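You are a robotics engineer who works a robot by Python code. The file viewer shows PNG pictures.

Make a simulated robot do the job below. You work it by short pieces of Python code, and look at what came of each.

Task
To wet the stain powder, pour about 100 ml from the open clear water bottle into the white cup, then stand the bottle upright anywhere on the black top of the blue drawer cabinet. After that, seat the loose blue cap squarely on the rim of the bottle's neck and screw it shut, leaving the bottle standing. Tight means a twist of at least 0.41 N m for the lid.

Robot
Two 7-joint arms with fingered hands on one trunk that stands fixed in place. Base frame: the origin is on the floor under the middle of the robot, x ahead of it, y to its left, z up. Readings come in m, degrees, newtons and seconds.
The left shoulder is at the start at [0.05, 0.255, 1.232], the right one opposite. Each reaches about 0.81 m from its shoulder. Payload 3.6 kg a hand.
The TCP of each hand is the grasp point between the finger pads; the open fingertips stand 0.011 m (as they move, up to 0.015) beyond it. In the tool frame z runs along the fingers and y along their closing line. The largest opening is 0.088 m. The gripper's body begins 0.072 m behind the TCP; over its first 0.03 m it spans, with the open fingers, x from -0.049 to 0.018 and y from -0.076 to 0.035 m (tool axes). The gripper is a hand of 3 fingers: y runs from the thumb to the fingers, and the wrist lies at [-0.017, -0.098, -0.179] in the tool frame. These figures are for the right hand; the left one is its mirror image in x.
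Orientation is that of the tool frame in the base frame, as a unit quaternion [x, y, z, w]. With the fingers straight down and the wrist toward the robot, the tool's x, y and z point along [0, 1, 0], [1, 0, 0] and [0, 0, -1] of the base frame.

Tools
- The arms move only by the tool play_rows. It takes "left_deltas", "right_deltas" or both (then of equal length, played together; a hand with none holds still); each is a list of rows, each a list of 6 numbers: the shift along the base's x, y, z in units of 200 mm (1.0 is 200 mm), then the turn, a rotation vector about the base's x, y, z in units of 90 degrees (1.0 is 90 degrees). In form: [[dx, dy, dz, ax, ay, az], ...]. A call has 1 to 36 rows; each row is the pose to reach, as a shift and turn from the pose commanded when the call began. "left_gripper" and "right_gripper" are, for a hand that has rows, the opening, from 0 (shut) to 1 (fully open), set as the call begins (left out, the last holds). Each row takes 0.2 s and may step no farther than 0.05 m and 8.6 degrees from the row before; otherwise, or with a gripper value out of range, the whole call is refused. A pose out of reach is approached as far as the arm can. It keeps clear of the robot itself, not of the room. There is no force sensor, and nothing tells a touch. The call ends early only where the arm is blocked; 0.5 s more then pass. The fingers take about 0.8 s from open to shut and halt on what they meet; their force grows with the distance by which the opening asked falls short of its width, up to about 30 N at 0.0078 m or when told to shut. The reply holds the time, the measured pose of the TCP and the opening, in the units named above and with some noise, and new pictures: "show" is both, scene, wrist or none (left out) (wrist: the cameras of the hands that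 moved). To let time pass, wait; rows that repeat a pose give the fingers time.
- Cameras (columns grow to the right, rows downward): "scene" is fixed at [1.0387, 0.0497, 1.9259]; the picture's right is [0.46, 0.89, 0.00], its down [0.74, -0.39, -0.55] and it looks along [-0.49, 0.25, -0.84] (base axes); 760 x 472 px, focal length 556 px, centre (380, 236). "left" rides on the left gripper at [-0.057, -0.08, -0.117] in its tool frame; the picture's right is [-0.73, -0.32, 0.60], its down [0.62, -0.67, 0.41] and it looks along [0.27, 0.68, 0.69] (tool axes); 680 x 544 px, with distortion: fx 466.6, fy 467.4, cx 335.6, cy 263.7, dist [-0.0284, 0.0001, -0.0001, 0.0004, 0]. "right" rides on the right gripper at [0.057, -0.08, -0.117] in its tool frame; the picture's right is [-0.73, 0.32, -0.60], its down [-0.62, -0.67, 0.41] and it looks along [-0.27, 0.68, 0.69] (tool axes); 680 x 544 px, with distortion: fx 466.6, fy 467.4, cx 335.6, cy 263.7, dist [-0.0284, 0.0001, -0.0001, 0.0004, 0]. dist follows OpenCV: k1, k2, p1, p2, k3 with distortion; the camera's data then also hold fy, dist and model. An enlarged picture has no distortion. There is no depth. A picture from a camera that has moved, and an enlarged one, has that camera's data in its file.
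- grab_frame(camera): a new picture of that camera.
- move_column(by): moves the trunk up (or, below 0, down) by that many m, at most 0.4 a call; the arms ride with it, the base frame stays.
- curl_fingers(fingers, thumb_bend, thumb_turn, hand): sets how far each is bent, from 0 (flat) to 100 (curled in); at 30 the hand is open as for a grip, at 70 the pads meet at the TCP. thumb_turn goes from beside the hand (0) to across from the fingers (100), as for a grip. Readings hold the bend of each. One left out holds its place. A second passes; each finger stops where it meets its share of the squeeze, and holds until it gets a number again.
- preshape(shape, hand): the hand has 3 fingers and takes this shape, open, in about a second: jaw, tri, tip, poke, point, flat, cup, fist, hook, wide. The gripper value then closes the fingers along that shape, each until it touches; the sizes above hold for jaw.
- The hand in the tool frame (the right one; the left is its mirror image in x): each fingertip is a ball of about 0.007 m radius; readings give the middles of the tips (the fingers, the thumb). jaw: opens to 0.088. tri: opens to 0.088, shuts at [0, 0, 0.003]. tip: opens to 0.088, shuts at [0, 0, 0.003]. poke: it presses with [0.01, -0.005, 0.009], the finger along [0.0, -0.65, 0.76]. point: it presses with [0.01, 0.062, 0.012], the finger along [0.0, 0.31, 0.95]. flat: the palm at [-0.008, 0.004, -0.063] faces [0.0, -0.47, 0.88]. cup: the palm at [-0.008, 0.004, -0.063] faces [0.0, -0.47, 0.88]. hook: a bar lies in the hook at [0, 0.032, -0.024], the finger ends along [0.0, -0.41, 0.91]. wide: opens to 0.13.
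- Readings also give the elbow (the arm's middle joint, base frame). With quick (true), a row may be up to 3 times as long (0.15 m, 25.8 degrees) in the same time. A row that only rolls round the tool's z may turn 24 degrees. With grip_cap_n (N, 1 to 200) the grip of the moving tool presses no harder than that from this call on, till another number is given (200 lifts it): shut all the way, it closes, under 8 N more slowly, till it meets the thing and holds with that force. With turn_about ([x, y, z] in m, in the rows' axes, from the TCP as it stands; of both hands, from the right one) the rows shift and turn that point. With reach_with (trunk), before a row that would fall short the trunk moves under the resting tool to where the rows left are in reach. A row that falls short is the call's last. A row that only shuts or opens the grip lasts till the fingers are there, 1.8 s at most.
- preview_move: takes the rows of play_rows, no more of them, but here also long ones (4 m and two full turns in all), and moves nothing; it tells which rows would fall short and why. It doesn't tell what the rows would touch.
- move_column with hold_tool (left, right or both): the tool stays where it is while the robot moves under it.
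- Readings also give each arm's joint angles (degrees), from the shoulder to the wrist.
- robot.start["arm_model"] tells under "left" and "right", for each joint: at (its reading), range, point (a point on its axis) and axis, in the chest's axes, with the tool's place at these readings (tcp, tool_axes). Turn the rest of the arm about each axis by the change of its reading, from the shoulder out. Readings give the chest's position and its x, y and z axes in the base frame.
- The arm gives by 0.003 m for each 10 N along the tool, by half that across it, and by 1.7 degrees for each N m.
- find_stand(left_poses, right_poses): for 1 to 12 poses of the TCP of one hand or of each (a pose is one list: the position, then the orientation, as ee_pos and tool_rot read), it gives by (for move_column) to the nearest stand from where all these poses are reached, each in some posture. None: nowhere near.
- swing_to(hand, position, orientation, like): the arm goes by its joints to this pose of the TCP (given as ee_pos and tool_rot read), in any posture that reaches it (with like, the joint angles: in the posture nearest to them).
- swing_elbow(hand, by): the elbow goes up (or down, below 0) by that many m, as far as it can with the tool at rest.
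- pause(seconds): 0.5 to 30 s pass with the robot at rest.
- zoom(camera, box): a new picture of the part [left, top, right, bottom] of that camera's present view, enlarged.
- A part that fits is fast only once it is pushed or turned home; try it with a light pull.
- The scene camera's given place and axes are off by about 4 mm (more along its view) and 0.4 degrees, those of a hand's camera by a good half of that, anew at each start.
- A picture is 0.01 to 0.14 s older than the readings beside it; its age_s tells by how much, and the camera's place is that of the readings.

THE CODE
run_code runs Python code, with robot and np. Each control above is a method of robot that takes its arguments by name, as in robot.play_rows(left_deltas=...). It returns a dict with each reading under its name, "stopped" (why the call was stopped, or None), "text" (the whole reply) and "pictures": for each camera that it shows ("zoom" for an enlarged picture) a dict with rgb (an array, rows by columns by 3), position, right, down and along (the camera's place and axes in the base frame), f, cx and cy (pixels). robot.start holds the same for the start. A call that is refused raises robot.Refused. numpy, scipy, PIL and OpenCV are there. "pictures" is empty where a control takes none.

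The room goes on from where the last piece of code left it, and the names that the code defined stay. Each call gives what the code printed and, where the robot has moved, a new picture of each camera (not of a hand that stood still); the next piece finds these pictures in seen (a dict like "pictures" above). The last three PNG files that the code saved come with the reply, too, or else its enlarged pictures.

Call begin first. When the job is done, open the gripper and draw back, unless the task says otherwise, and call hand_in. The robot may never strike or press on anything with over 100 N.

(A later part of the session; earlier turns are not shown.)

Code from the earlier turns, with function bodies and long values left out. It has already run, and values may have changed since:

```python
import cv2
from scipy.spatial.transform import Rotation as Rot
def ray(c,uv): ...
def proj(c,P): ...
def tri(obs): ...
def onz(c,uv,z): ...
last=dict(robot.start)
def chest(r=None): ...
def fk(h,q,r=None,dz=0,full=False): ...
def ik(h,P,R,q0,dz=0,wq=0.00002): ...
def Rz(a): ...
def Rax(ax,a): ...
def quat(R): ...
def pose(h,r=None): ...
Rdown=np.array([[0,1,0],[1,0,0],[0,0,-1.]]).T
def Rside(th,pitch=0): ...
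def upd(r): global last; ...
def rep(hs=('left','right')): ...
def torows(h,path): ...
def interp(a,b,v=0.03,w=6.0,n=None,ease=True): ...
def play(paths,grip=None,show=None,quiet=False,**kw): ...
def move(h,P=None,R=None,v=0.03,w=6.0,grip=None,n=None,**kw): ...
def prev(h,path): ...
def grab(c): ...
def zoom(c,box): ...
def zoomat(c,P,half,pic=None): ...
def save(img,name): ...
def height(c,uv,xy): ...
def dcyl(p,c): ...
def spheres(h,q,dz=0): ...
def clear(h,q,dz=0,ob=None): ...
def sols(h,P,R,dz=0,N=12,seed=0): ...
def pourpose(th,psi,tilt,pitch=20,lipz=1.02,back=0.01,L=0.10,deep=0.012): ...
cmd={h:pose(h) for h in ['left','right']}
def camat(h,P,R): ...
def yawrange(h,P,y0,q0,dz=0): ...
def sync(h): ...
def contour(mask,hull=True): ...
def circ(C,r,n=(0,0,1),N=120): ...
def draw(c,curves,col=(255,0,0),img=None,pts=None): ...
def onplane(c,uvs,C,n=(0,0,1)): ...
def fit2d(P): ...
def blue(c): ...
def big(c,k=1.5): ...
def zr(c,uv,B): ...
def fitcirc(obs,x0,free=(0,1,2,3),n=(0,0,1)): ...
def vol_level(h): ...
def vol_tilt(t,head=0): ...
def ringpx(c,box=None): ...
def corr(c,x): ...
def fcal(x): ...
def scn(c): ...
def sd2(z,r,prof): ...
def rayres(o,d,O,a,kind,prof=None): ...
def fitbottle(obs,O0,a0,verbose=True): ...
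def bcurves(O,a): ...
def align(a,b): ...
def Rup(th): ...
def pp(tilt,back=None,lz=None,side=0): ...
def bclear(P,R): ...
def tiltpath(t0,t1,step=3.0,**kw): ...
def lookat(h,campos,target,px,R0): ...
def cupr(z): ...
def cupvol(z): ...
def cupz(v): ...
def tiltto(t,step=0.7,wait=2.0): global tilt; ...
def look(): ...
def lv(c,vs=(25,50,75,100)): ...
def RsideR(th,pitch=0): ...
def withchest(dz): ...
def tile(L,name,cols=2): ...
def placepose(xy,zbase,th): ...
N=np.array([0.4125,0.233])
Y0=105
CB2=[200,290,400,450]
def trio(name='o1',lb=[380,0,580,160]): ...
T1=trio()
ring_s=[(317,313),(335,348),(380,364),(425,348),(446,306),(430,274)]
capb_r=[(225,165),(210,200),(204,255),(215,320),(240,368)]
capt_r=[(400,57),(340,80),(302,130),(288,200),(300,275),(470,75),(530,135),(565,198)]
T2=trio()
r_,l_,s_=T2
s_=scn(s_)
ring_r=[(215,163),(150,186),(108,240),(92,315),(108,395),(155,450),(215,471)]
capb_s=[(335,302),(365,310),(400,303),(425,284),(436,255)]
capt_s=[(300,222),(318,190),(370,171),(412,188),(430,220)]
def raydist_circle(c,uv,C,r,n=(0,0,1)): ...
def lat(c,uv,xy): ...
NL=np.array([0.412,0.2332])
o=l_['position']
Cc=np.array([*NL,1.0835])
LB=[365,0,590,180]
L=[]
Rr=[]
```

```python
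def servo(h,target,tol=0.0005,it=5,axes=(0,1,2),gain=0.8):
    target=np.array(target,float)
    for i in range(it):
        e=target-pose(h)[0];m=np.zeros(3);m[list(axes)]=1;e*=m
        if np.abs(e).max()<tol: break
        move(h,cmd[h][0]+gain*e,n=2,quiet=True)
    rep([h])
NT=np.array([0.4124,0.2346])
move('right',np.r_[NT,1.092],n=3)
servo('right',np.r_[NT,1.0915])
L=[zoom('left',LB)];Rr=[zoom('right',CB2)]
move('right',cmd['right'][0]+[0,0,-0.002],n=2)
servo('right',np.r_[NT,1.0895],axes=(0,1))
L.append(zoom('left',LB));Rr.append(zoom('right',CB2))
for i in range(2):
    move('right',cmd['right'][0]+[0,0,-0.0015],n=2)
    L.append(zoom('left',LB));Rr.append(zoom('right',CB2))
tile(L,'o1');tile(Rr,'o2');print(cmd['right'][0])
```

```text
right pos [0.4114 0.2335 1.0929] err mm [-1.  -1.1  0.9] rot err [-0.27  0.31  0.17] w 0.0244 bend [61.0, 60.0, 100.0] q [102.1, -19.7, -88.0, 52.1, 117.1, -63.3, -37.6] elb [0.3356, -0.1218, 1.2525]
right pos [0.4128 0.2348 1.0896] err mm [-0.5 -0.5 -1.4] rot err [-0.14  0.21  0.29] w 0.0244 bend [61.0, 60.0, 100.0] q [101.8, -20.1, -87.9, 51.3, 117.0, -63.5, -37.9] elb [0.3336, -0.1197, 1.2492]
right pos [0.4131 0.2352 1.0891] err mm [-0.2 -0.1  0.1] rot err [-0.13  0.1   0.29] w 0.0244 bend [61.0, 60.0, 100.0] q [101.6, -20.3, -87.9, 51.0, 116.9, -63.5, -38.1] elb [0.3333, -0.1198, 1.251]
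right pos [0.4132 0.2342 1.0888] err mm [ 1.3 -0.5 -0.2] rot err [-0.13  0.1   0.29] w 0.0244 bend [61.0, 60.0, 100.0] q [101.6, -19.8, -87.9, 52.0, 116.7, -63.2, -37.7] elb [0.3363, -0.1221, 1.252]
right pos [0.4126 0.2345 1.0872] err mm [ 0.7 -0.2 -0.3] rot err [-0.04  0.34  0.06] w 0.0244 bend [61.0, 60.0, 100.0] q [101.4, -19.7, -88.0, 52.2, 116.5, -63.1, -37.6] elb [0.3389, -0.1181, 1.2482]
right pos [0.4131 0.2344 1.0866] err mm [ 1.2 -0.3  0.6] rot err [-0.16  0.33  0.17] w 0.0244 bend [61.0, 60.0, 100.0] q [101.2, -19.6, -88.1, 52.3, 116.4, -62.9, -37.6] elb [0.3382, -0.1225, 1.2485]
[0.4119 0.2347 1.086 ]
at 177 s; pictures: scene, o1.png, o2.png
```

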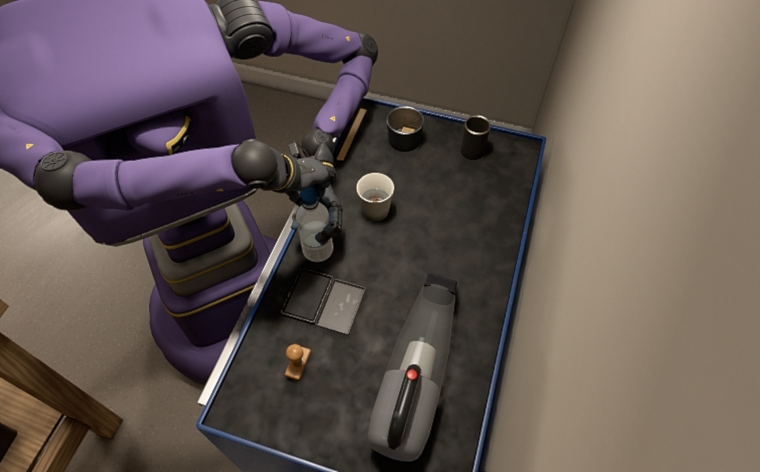

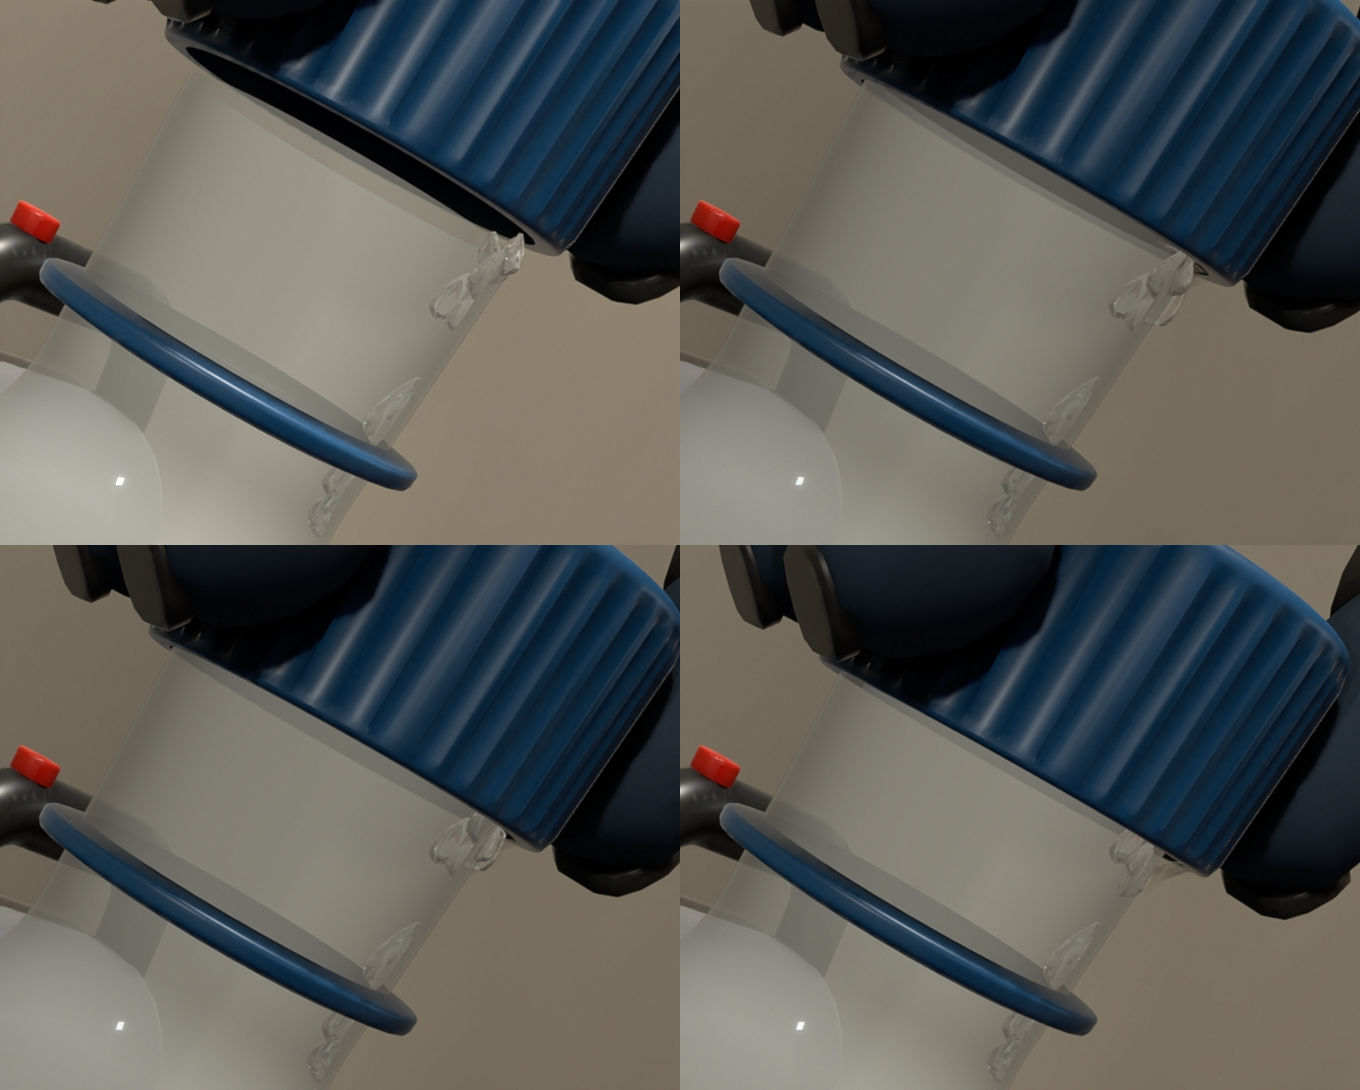

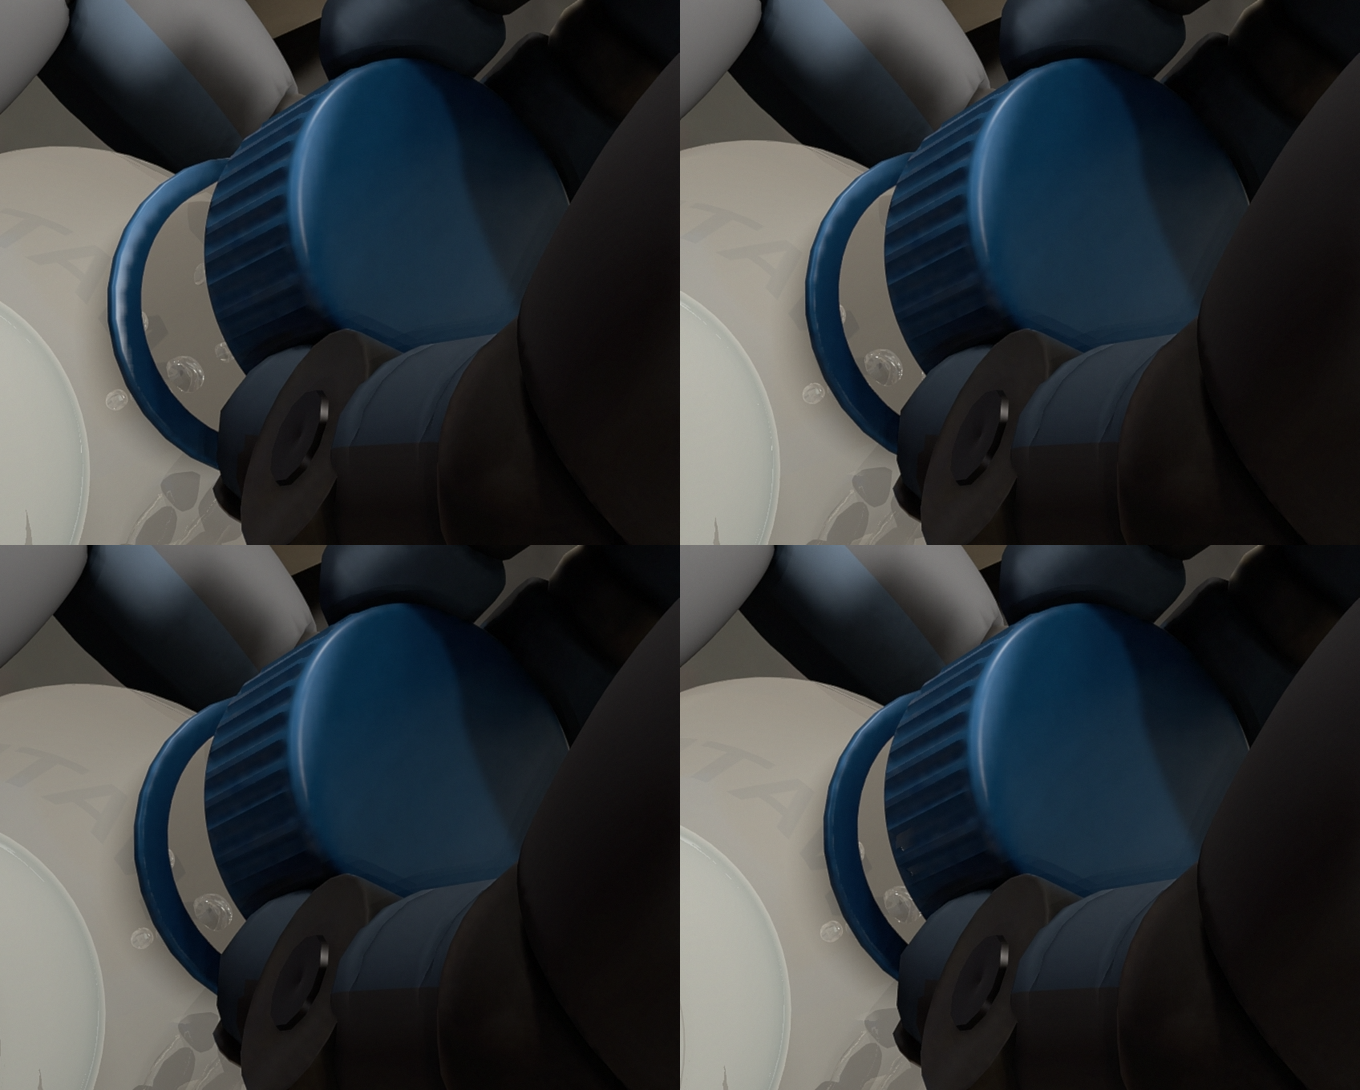

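```python
L=[]
for i in range(9):
    move('right',cmd['right'][0]+[0,0,-0.0015],n=2)
    L.append(zoom('left',LB))
    if pose('right')[0][2]-cmd['right'][0][2]>0.0022: break
tile(L[-4:],'o1');save(zoom('right',CB2),'o2');print(cmd['right'][0])
```

```text
right pos [0.4117 0.2322 1.0853] err mm [-0.2 -2.5  0.8] rot err [-0.16  0.33  0.17] w 0.0244 bend [61.0, 60.0, 100.0] q [101.1, -19.6, -88.2, 52.5, 116.3, -62.8, -37.5] elb [0.3388, -0.1192, 1.2475]
right pos [0.4116 0.2328 1.0833] err mm [-0.3 -1.9  0.3] rot err [-0.16  0.33  0.17] w 0.0244 bend [61.0, 60.0, 100.0] q [100.9, -19.6, -88.2, 52.5, 116.1, -62.7, -37.5] elb [0.3358, -0.1219, 1.2474]
right pos [0.4112 0.2329 1.083 ] err mm [-0.7 -1.8  1.5] rot err [-0.14  0.21  0.17] w 0.0244 bend [61.0, 60.0, 100.0] q [100.9, -19.6, -88.3, 52.7, 116.1, -62.6, -37.4] elb [0.3333, -0.1238, 1.2489]
right pos [0.4113 0.234  1.0809] err mm [-0.6 -0.7  0.9] rot err [-0.16  0.33  0.17] w 0.0241 bend [61.0, 60.0, 100.0] q [100.6, -19.5, -88.4, 52.7, 116.0, -62.4, -37.6] elb [0.3362, -0.1201, 1.2431]
right pos [0.4108 0.2356 1.0795] err mm [-1.1  0.9  1. ] rot err [-0.01  0.11  0.17] w 0.0241 bend [61.0, 60.0, 100.0] q [100.5, -19.8, -88.3, 52.3, 115.9, -62.4, -37.7] elb [0.3356, -0.1213, 1.2427]
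right pos [0.4108 0.2353 1.0792] err mm [-1.1  0.6  2.2] rot err [-0.03  0.23  0.17] w 0.0241 bend [61.0, 60.0, 100.0] q [100.4, -19.7, -88.3, 52.3, 115.9, -62.4, -37.8] elb [0.3357, -0.1221, 1.2436]
[0.4119 0.2347 1.077 ]
at 181 s; pictures: scene, right, o1.png, o2.png
```

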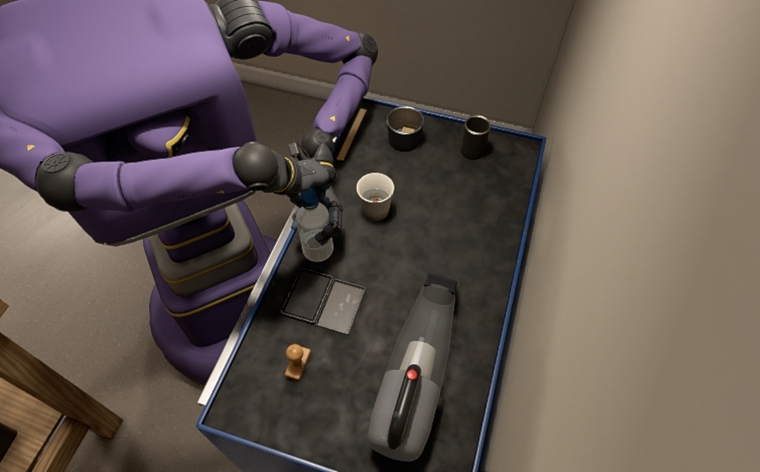

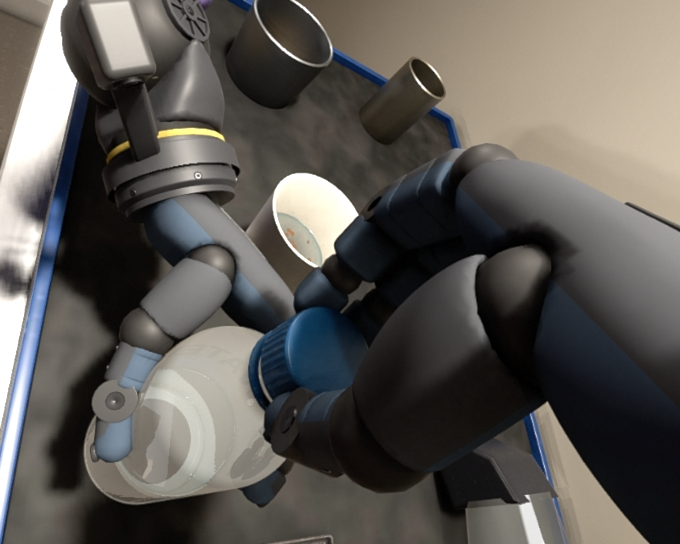

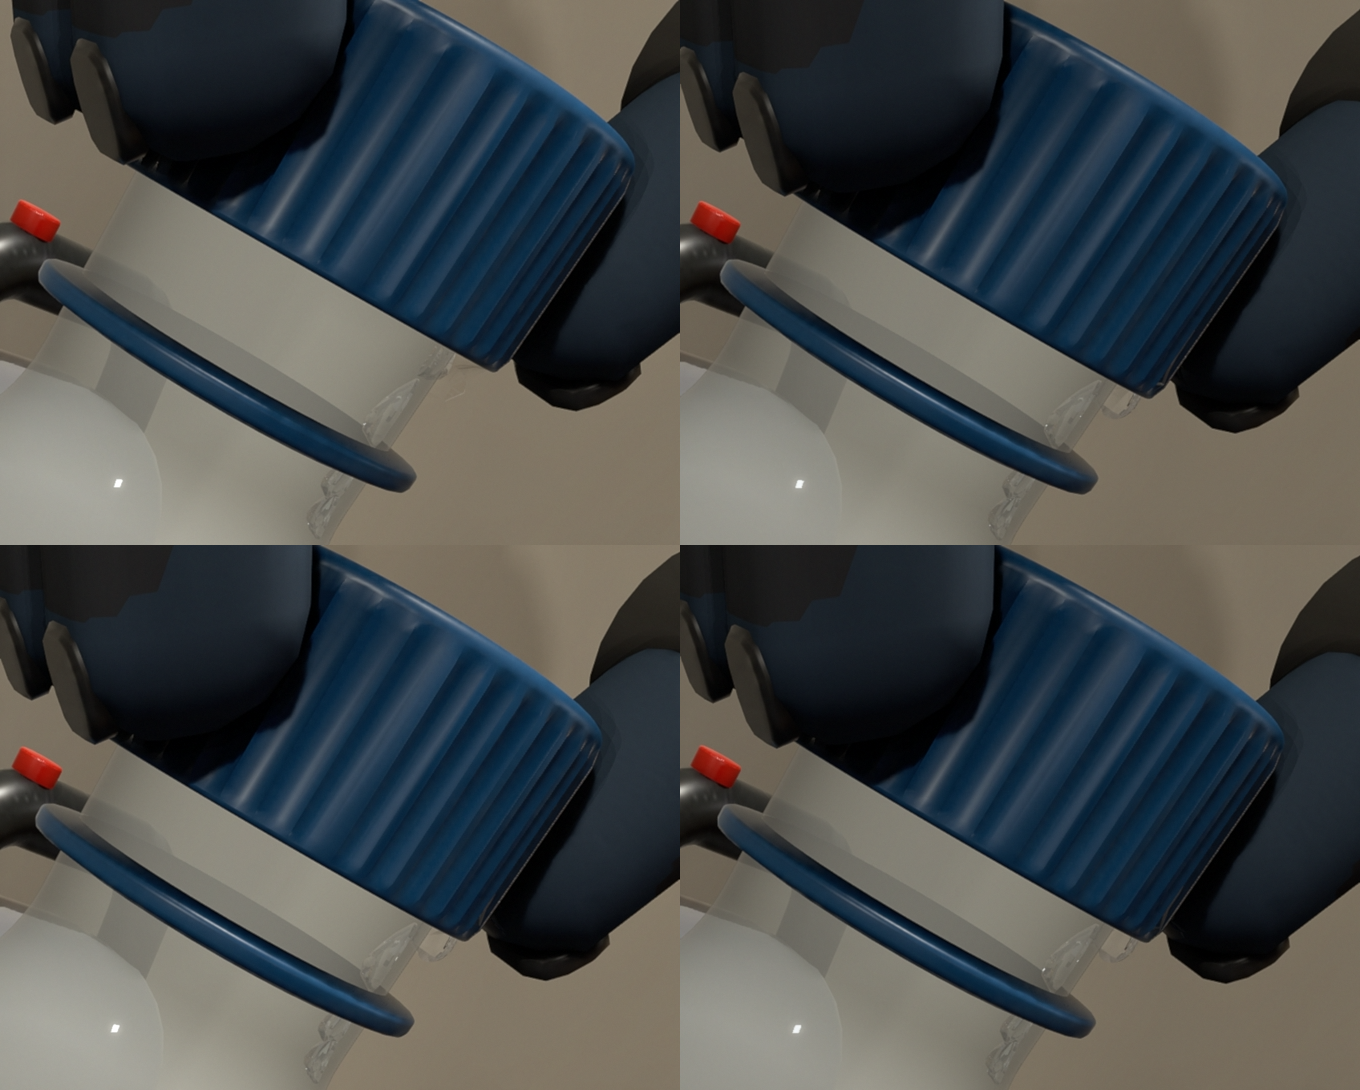

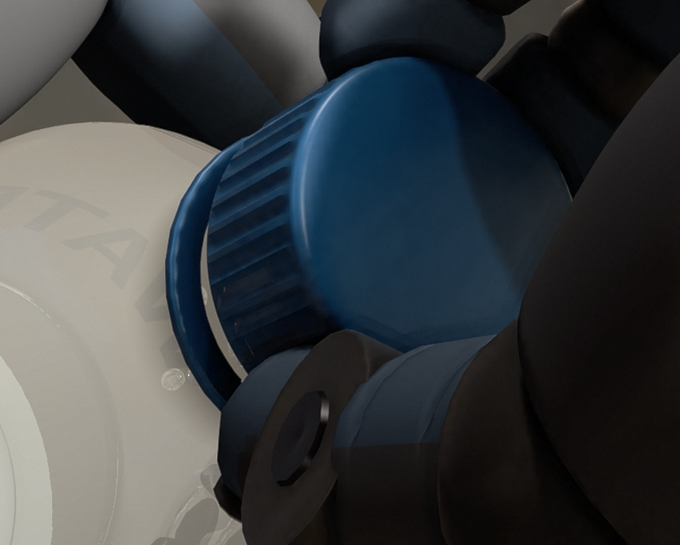

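```python
move('right',cmd['right'][0]+[0,0,-0.0005],n=2)
yaw=Y0
OFF=np.array([0,-0.0012,0])
AX=(cmd['right'][0]+cmd['right'][1]@OFF)[:2].copy();print('axis',AX)
def cpose(y,z): 
    R=Rz(y)@Rdown;return np.r_[AX,z]-R@OFF,R
def yawof(h):
    return np.degrees(Rot.from_matrix(pose(h)[1]@cmd[h][1].T).as_rotvec()[2])
def turn(y1,dz=0,step=4.0,quiet=False,**kw):
    global yaw
    z0=cmd['right'][0][2];n=max(2,int(np.ceil(abs(y1-yaw)/step)))
    pth=[cpose(yaw+(y1-yaw)*i/n,z0+dz*i/n) for i in range(1,n+1)]
    play({'right':pth},quiet=True,**kw);yaw=y1
    if not quiet:
        p=pose('right')[0]
        print('yaw',y1,'R err',np.round((p-cmd['right'][0])*1000,1),'z',p[2],'Ryaw',round(yawof('right'),2),'Lyaw',round(yawof('left'),2),'L err',np.round((pose('left')[0]-cmd['left'][0])*1000,1),'w',last['right_grip_width'],last['left_grip_width'],'q2',last['right_joint angles'][1])
L=[zoom('left',LB)];Rr=[zoom('right',CB2)]
for y in [80,55,30]:
    turn(y,-0.0002)
    L.append(zoom('left',LB));Rr.append(zoom('right',CB2))
tile(L,'o1');tile(Rr,'o2')
```

```text
right pos [0.4106 0.2354 1.0792] err mm [-1.3  0.7  2.7] rot err [-0.03  0.23  0.06] w 0.0241 bend [61.0, 60.0, 100.0] q [100.4, -19.7, -88.3, 52.4, 115.8, -62.4, -37.7] elb [0.3357, -0.1221, 1.2436]
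axis [0.4122 0.2335]
yaw 80 R err [0.3 0.2 4.5] z 1.0808 Ryaw 0.13 Lyaw -0.13 L err [-0.4  0.  -0.8] w 0.0241 0.0487 q2 -14.2
yaw 55 R err [0.3 0.4 4.3] z 1.0804 Ryaw -0.17 Lyaw -0.15 L err [-0.6  0.1 -0.8] w 0.0236 0.0487 q2 -14.9
yaw 30 R err [-0.1 -0.5  2.5] z 1.0784 Ryaw 0.41 Lyaw -0.15 L err [-0.8 -0.3 -0.8] w 0.0236 0.0487 q2 -19.6
at 187 s; pictures: scene, right, o1.png, o2.png
```

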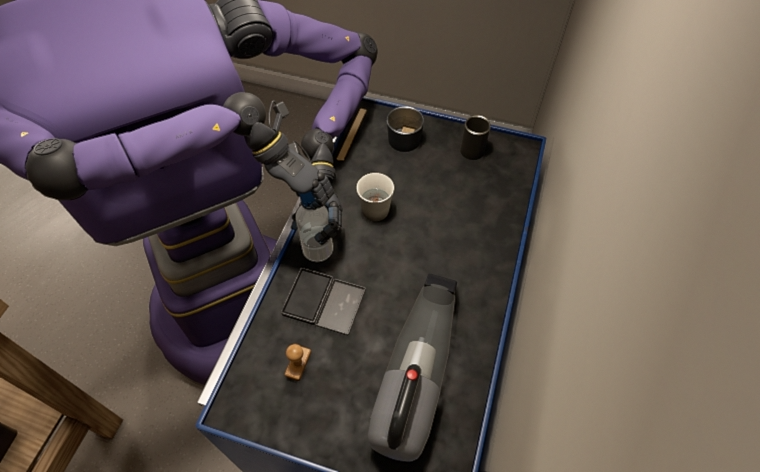

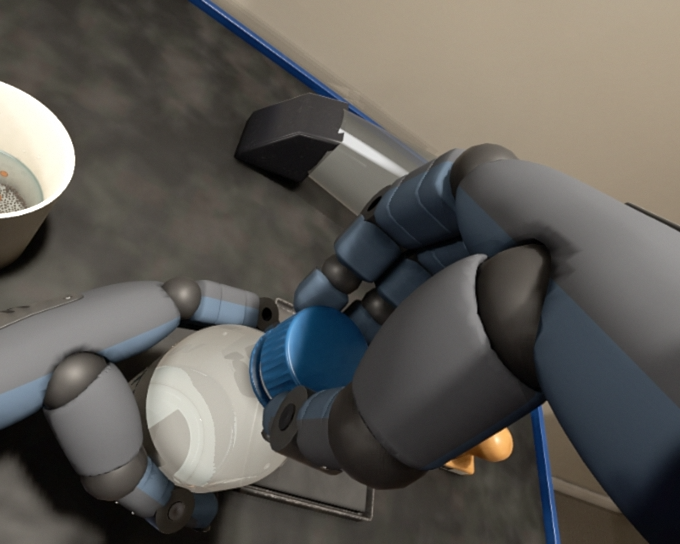

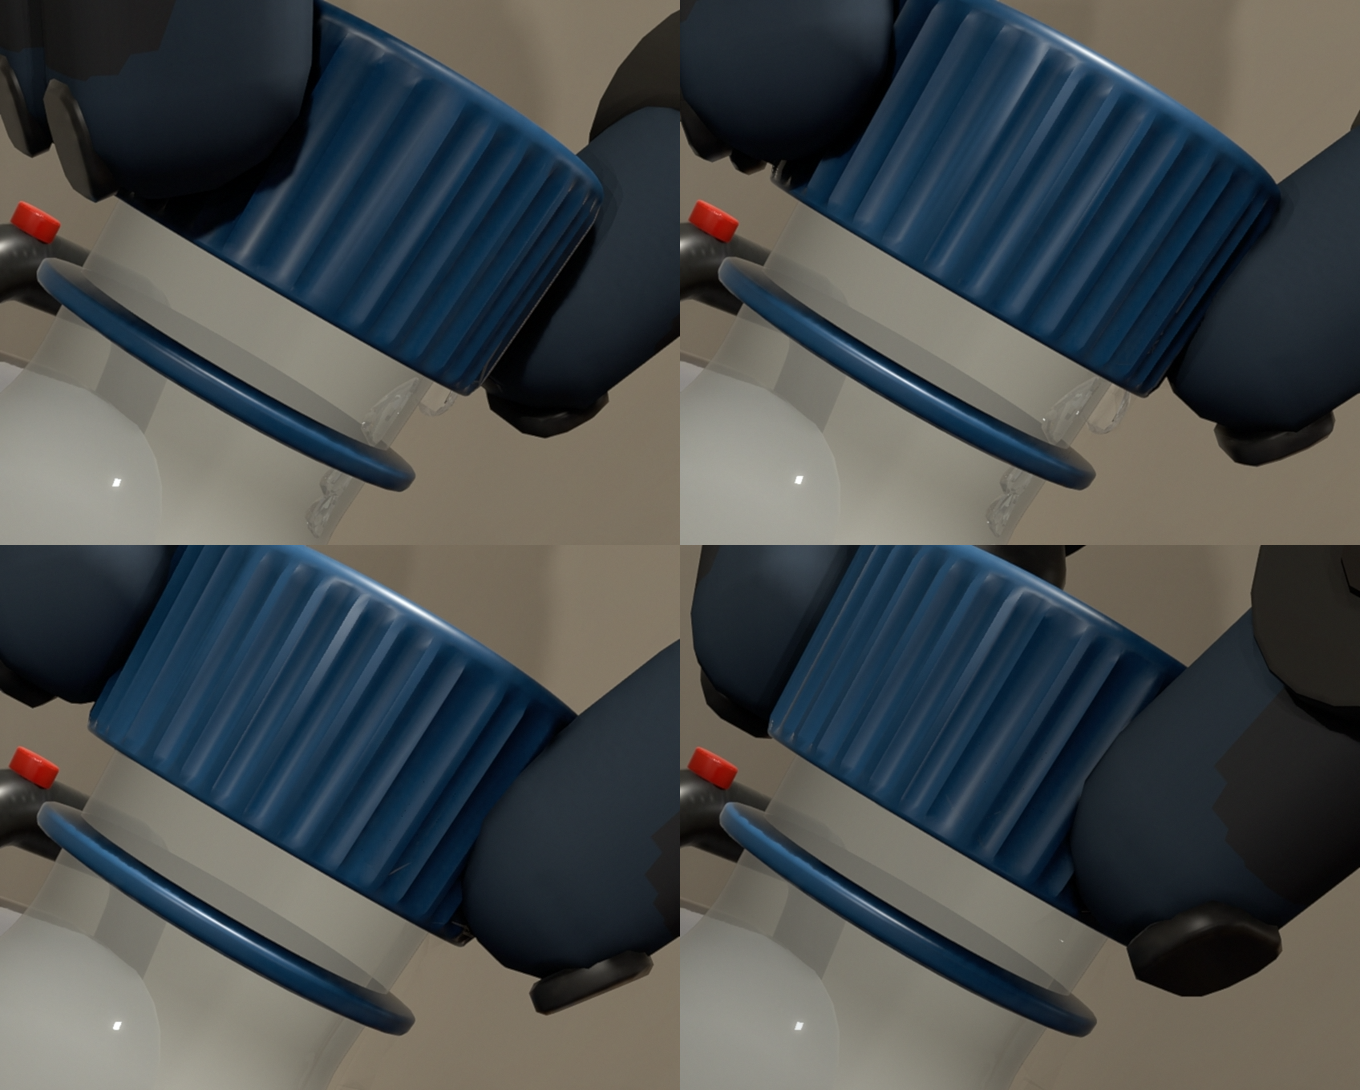

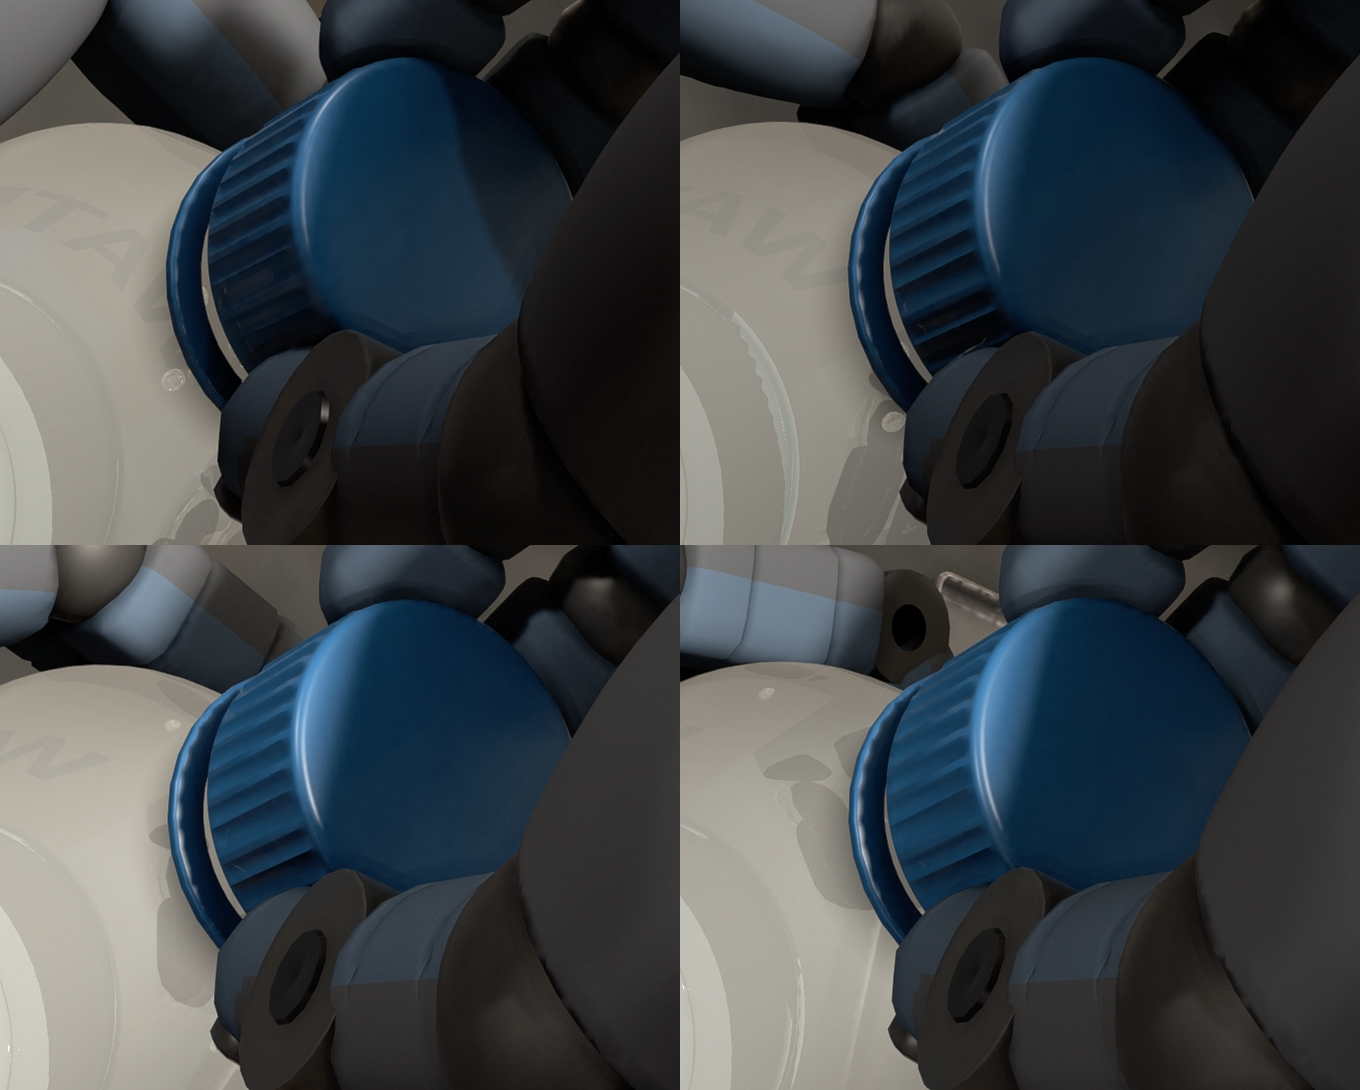

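```python
from scipy.ndimage import map_coordinates
def gap(c,starts=((150,400),(200,430),(250,455))):
    a=c['rgb'].astype(float);b=cv2.GaussianBlur(a[...,0].astype(np.float32),(0,0),1.0)
    out=[]
    for x0,y0 in starts:
        t=np.arange(0,260,0.25);xs=x0+0.53*t;ys=y0-0.848*t
        v=map_coordinates(b,[ys,xs],order=1);th=0.55*v[:20].mean()
        dk=v<th;e=np.nonzero(np.diff(dk.astype(int))==1)[0]
        out.append((t[e[1]]-t[e[0]])/14.0 if len(e)>1 else np.nan)
    return np.round(out,2)
for c in L: print(gap(c))
ZC=1.0785
def regrip(z,cap=14,y=105):
    move('right',cpose(yaw,pose('right')[0][2]-0.0005)[0],n=2,quiet=True)
    play({'right':[cmd['right']]*2},grip={'right':0.62},quiet=True)
    g=zoom('left',LB)
    turn(y,z-cmd['right'][0][2],step=8,quiet=True)
    play({'right':[cmd['right']]*3},grip={'right':0},grip_cap_n=6,quiet=True)
    play({'right':[cmd['right']]*2},grip={'right':0},grip_cap_n=cap,quiet=True)
    print('regrip: free gap',gap(g),'err',np.round((pose('right')[0]-cmd['right'][0])*1000,1),'w',last['right_grip_width'],last['right_fingertips'])
    return g
g=regrip(1.0775)
L=[g,zoom('left',LB)];Rr=[zoom('right',CB2)]
for y in [67,30]:
    turn(y,-0.0005)
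    L.append(zoom('left',LB));Rr.append(zoom('right',CB2));print(gap(L[-1]))
tile(L,'o1');tile(Rr,'o2')
```

```text
[1.55 1.86 9.2 ]
[1.88 1.93 1.77]
[1.89 1.93 8.55]
[1.89 1.84 8.27]
regrip: free gap [1.91 1.86 8.27] err [ 0.5 -0.9  0.1] w 0.0238 [[0.0105, 0.0177, 0.004], [-0.0098, 0.0176, 0.0038], [-0.0001, -0.0228, 0.0028]]
yaw 67 R err [-1.1 -0.1  0.5] z 1.0775 Ryaw 0.27 Lyaw -0.13 L err [-0.6  0.4 -0.7] w 0.0224 0.0479 q2 -14.1
[1.93 1.93 1.79]
yaw 30 R err [ 0.5 -0.3  0.4] z 1.0769 Ryaw 0.16 Lyaw -0.15 L err [-0.7 -0.3 -0.8] w 0.0224 0.0478 q2 -19.9
[1.91 1.86 7.38]
at 199 s; pictures: scene, o1.png, o2.png
```

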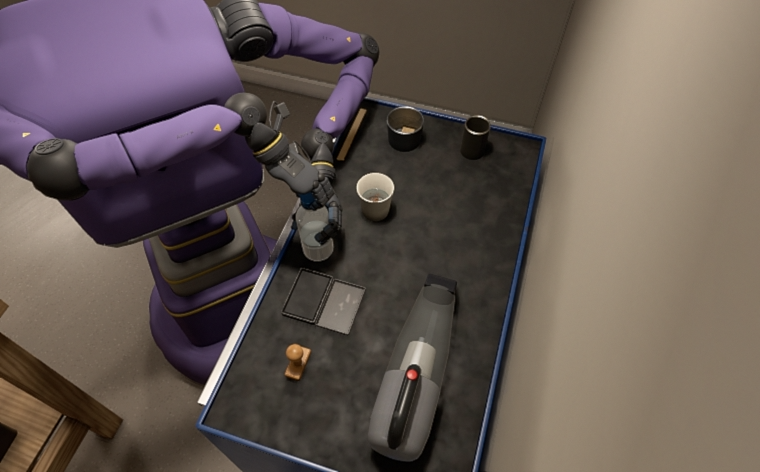

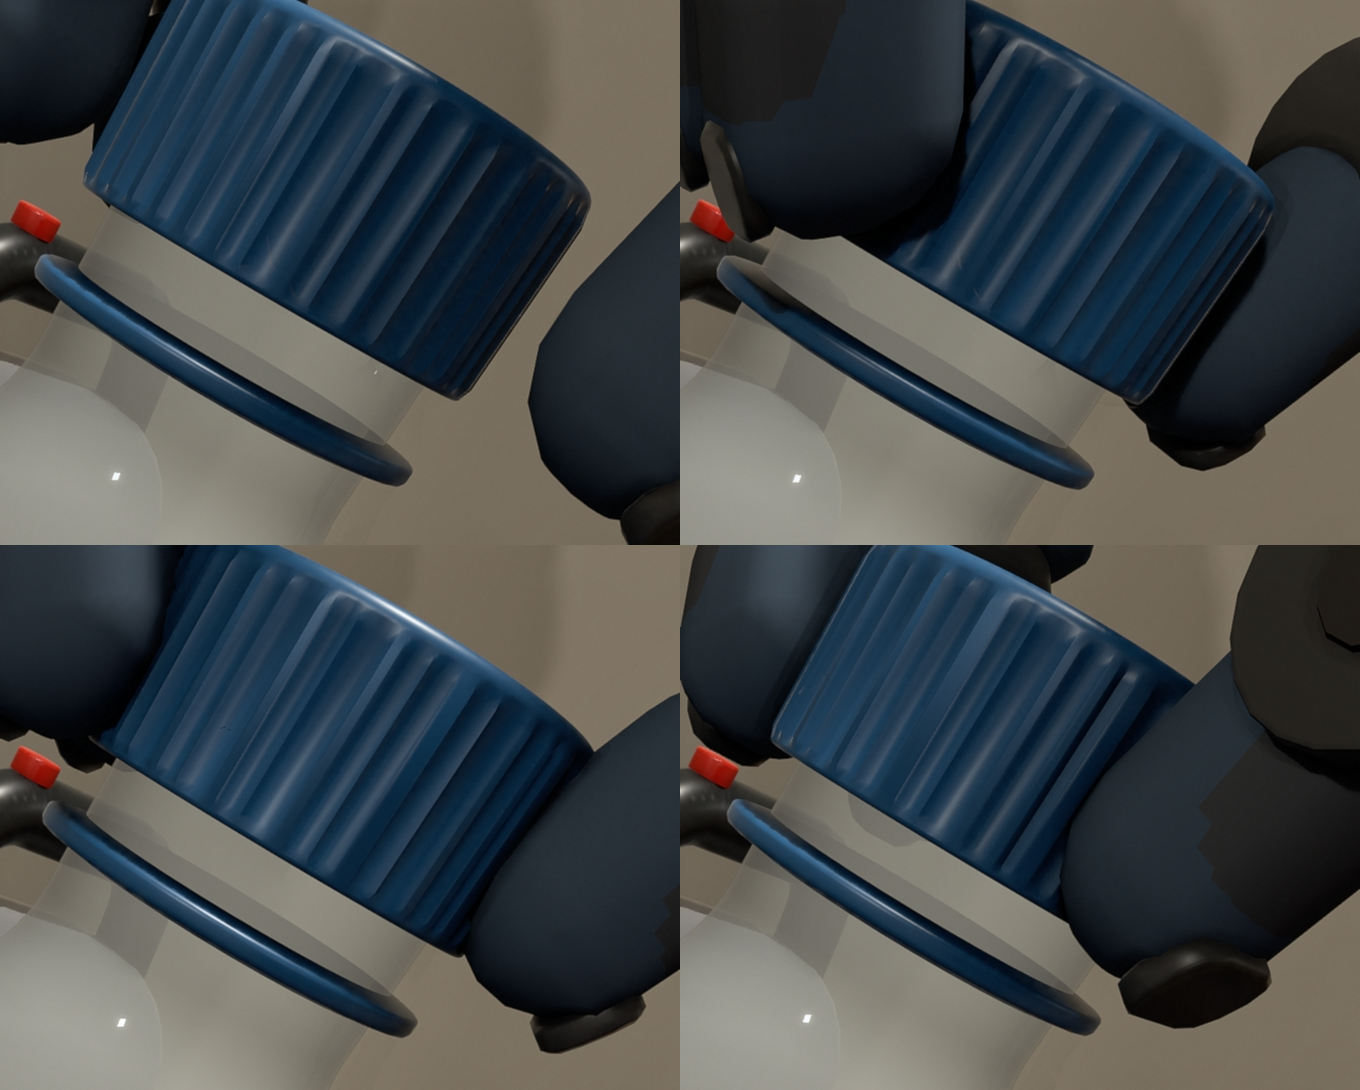

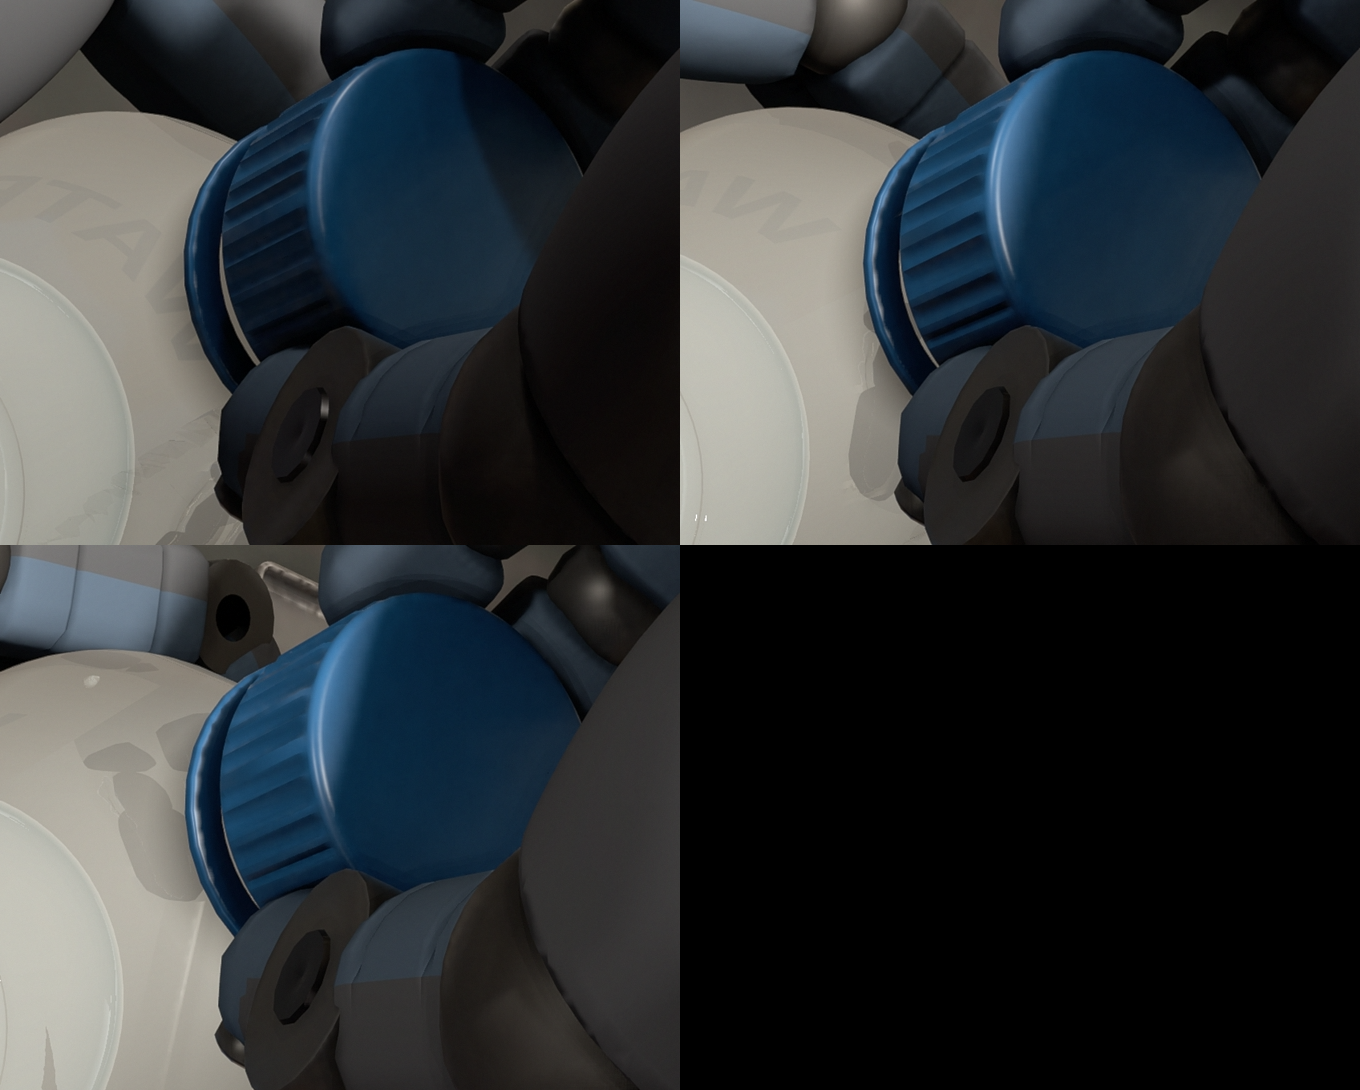

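```python
def gap(c,starts=((190,425),(225,445),(255,460))):
    a=c['rgb'].astype(np.float32);b=cv2.GaussianBlur(a[...,2]-a[...,0],(0,0),1.0);rch=cv2.GaussianBlur(a[...,0],(0,0),1.0)
    out=[]
    for x0,y0 in starts:
        t=np.arange(0,260,0.25);xs=x0+0.53*t;ys=y0-0.848*t
        v=map_coordinates(rch,[ys,xs],order=1);th=0.55*v[:20].mean()
        dk=v<th;e=np.nonzero(np.diff(dk.astype(int))==1)[0]
        e2=[k for k in e[1:] if t[k]-t[e[0]]>34]
        out.append((t[e2[0]]-t[e[0]])/14.0 if len(e2) else np.nan)
    return np.round(out,2)
print([gap(c) for c in L])
lab0=zoom('left',[280,310,420,422])
L=[];Rr=[]
for k in range(2):
    g=regrip(cmd['right'][0][2],cap=18)
    for y in [80,55,30]:
        turn(y,-0.0003)
        L.append(zoom('left',LB));Rr.append(zoom('right',CB2));print(gap(L[-1]))
lab1=zoom('left',[280,310,420,422])
tile([L[2],L[-1],lab0,lab1],'o1');tile(Rr,'o2',3)
```

```text
[array([8.34, 8.3 , 8.25]), array([8.32, 8.3 , 8.27]), array([7.86, 7.84, 7.8 ]), array([7.41, 7.38, 7.34])]
regrip: free gap [7.39 7.38 7.32] err [-0.   0.4 -0.1] w 0.0234 [[0.0109, 0.0161, 0.004], [-0.0105, 0.0171, 0.0047], [0.0, -0.0238, 0.0039]]
yaw 80 R err [-0.5 -0.8  0.4] z 1.0766 Ryaw -0.1 Lyaw -0.04 L err [-0.8 -0.3 -0.7] w 0.0217 0.0478 q2 -14.3
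[7.07 7.05 7.02]
yaw 55 R err [0.4 0.3 1.1] z 1.077 Ryaw 0.2 Lyaw -0.17 L err [-1.   0.1 -0.7] w 0.0211 0.0477 q2 -14.9
[6.77 6.75 6.71]
yaw 30 R err [-0.9 -0.6  0.1] z 1.0757 Ryaw 0.1 Lyaw -0.11 L err [-1.1 -0.2 -0.6] w 0.0202 0.0482 q2 -19.8
[6.45 6.45 6.41]
regrip: free gap [6.45 6.43 6.39] err [-1.  -0.3  0.9] w 0.0233 [[0.011, 0.0175, 0.0027], [-0.0102, 0.0165, 0.0029], [0.0014, -0.0241, 0.0014]]
yaw 80 R err [ 0.6 -0.6  0.5] z 1.0758 Ryaw 0.02 Lyaw -0.3 L err [-0.3 -0.1 -0. ] w 0.0228 0.0499 q2 -14.3
[6.16 6.14 6.12]
yaw 55 R err [ 0.6 -0.3  0.8] z 1.0758 Ryaw 0.56 Lyaw -0.63 L err [-1.   0.   1.4] w 0.021 0.0488 q2 -14.8
[6.09 6.05 6.05]
yaw 30 R err [ 1.6 -1.2  0.3] z 1.075 Ryaw 0.51 Lyaw -1.01 L err [-1.1  0.5  1.4] w 0.0211 0.0483 q2 -19.5
[5.98 5.95 5.89]
at 224 s; pictures: scene, o1.png
```

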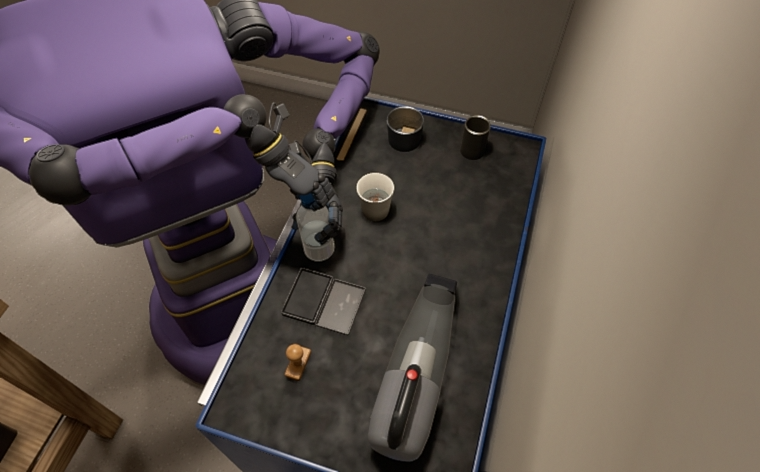

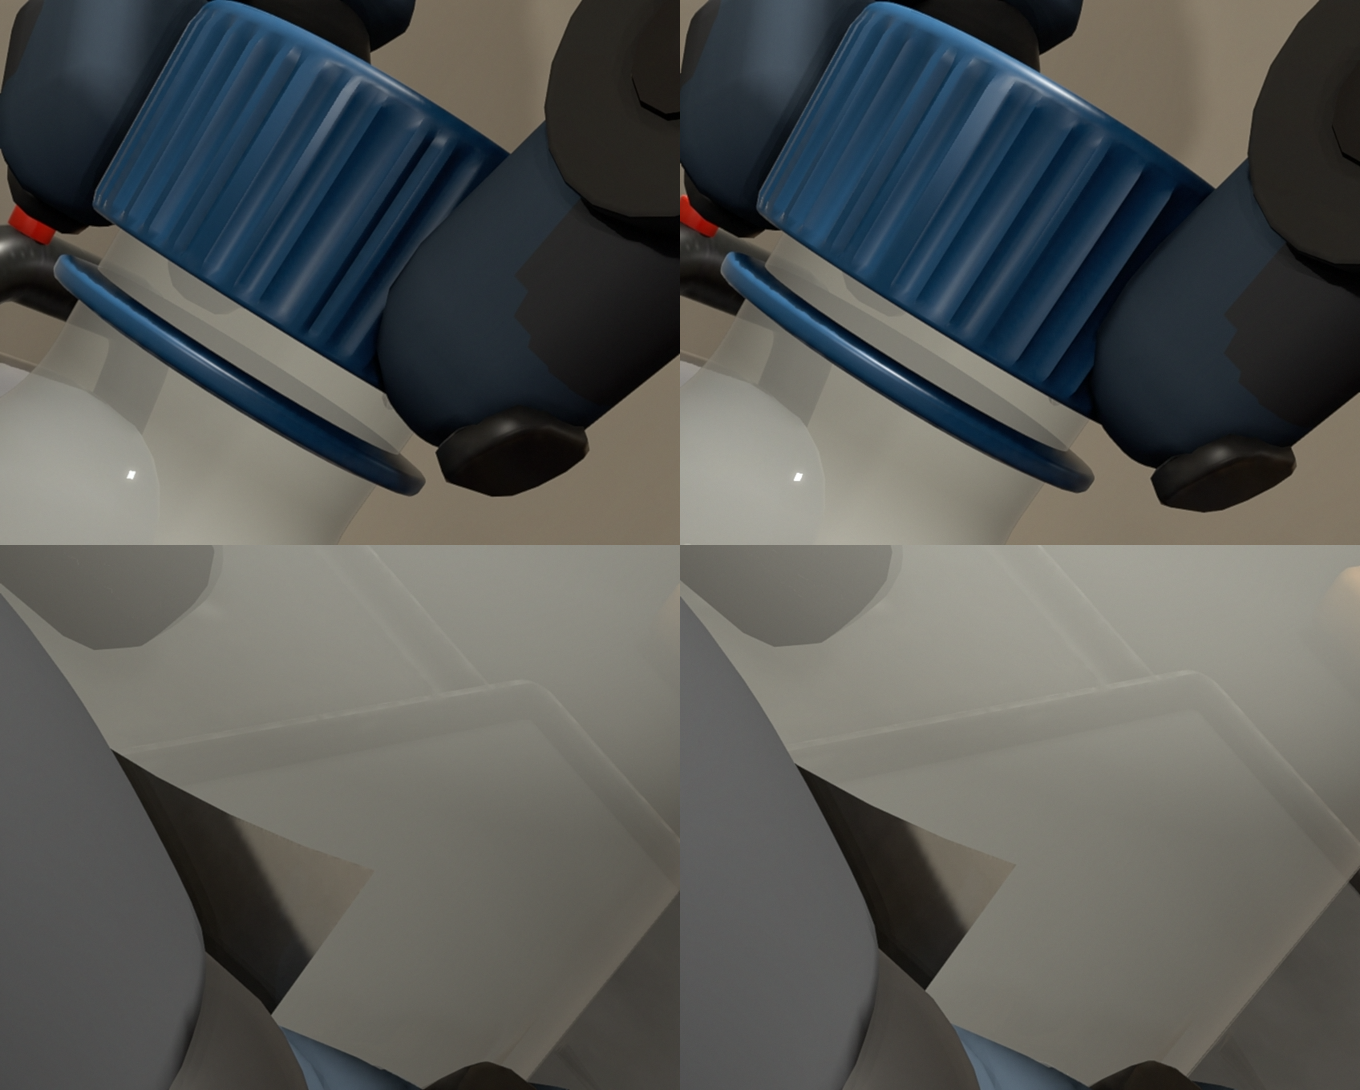

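```python
def avg(n=4):
    out=[]
    for i in range(n):
        upd(robot.pause(seconds=0.5))
        out.append(np.r_[[*np.degrees(Rot.from_matrix(pose('left')[1]@cmd['left'][1].T).as_rotvec()),*np.degrees(Rot.from_matrix(pose('right')[1]@cmd['right'][1].T).as_rotvec())],(pose('left')[0]-cmd['left'][0])*1000,(pose('right')[0]-cmd['right'][0])*1000])
    return np.mean(out,0)
a1=avg()
play({'right':[cmd['right']]*2},grip={'right':0.62},quiet=True)
a2=avg()
print('loaded',np.round(a1,2));print('free  ',np.round(a2,2));print('torque L,R',np.round((a1-a2)[[2,5]]/1.7,2))
g=zoom('left',LB);print(gap(g));rep()
tile(Rr,'o2',3);save(g,'o1')
```

```text
loaded [ 0.16 -0.23 -0.78  0.36 -0.07  0.25 -1.14  0.51  1.2   1.76 -1.25  0.25]
free   [-0.01  0.03 -0.02  0.26 -0.02 -0.16  0.34  0.46 -1.2  -0.29  0.2   1.1 ]
torque L,R [-0.45  0.24]
[6.   5.96 5.95]
left pos [0.4224 0.2185 0.9817] err mm [ 0.4  0.4 -1.1] rot err [-0.05  0.05 -0.02] w 0.0485 bend [48.0, 48.0, 99.0] q [-9.2, 60.3, -21.0, 136.7, -21.8, -30.6, 143.2] elb [0.0409, 0.5225, 1.0467]
right pos [0.413  0.2343 1.0758] err mm [-0.3  0.2  1.1] rot err [ 0.26 -0.02 -0.16] w 0.0537 bend [45.0, 47.0, 100.0] q [105.2, -19.8, -91.1, 76.3, 65.2, -73.8, 71.8] elb [0.3314, -0.1235, 1.2598]
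at 229 s; pictures: scene, right, o1.png
```

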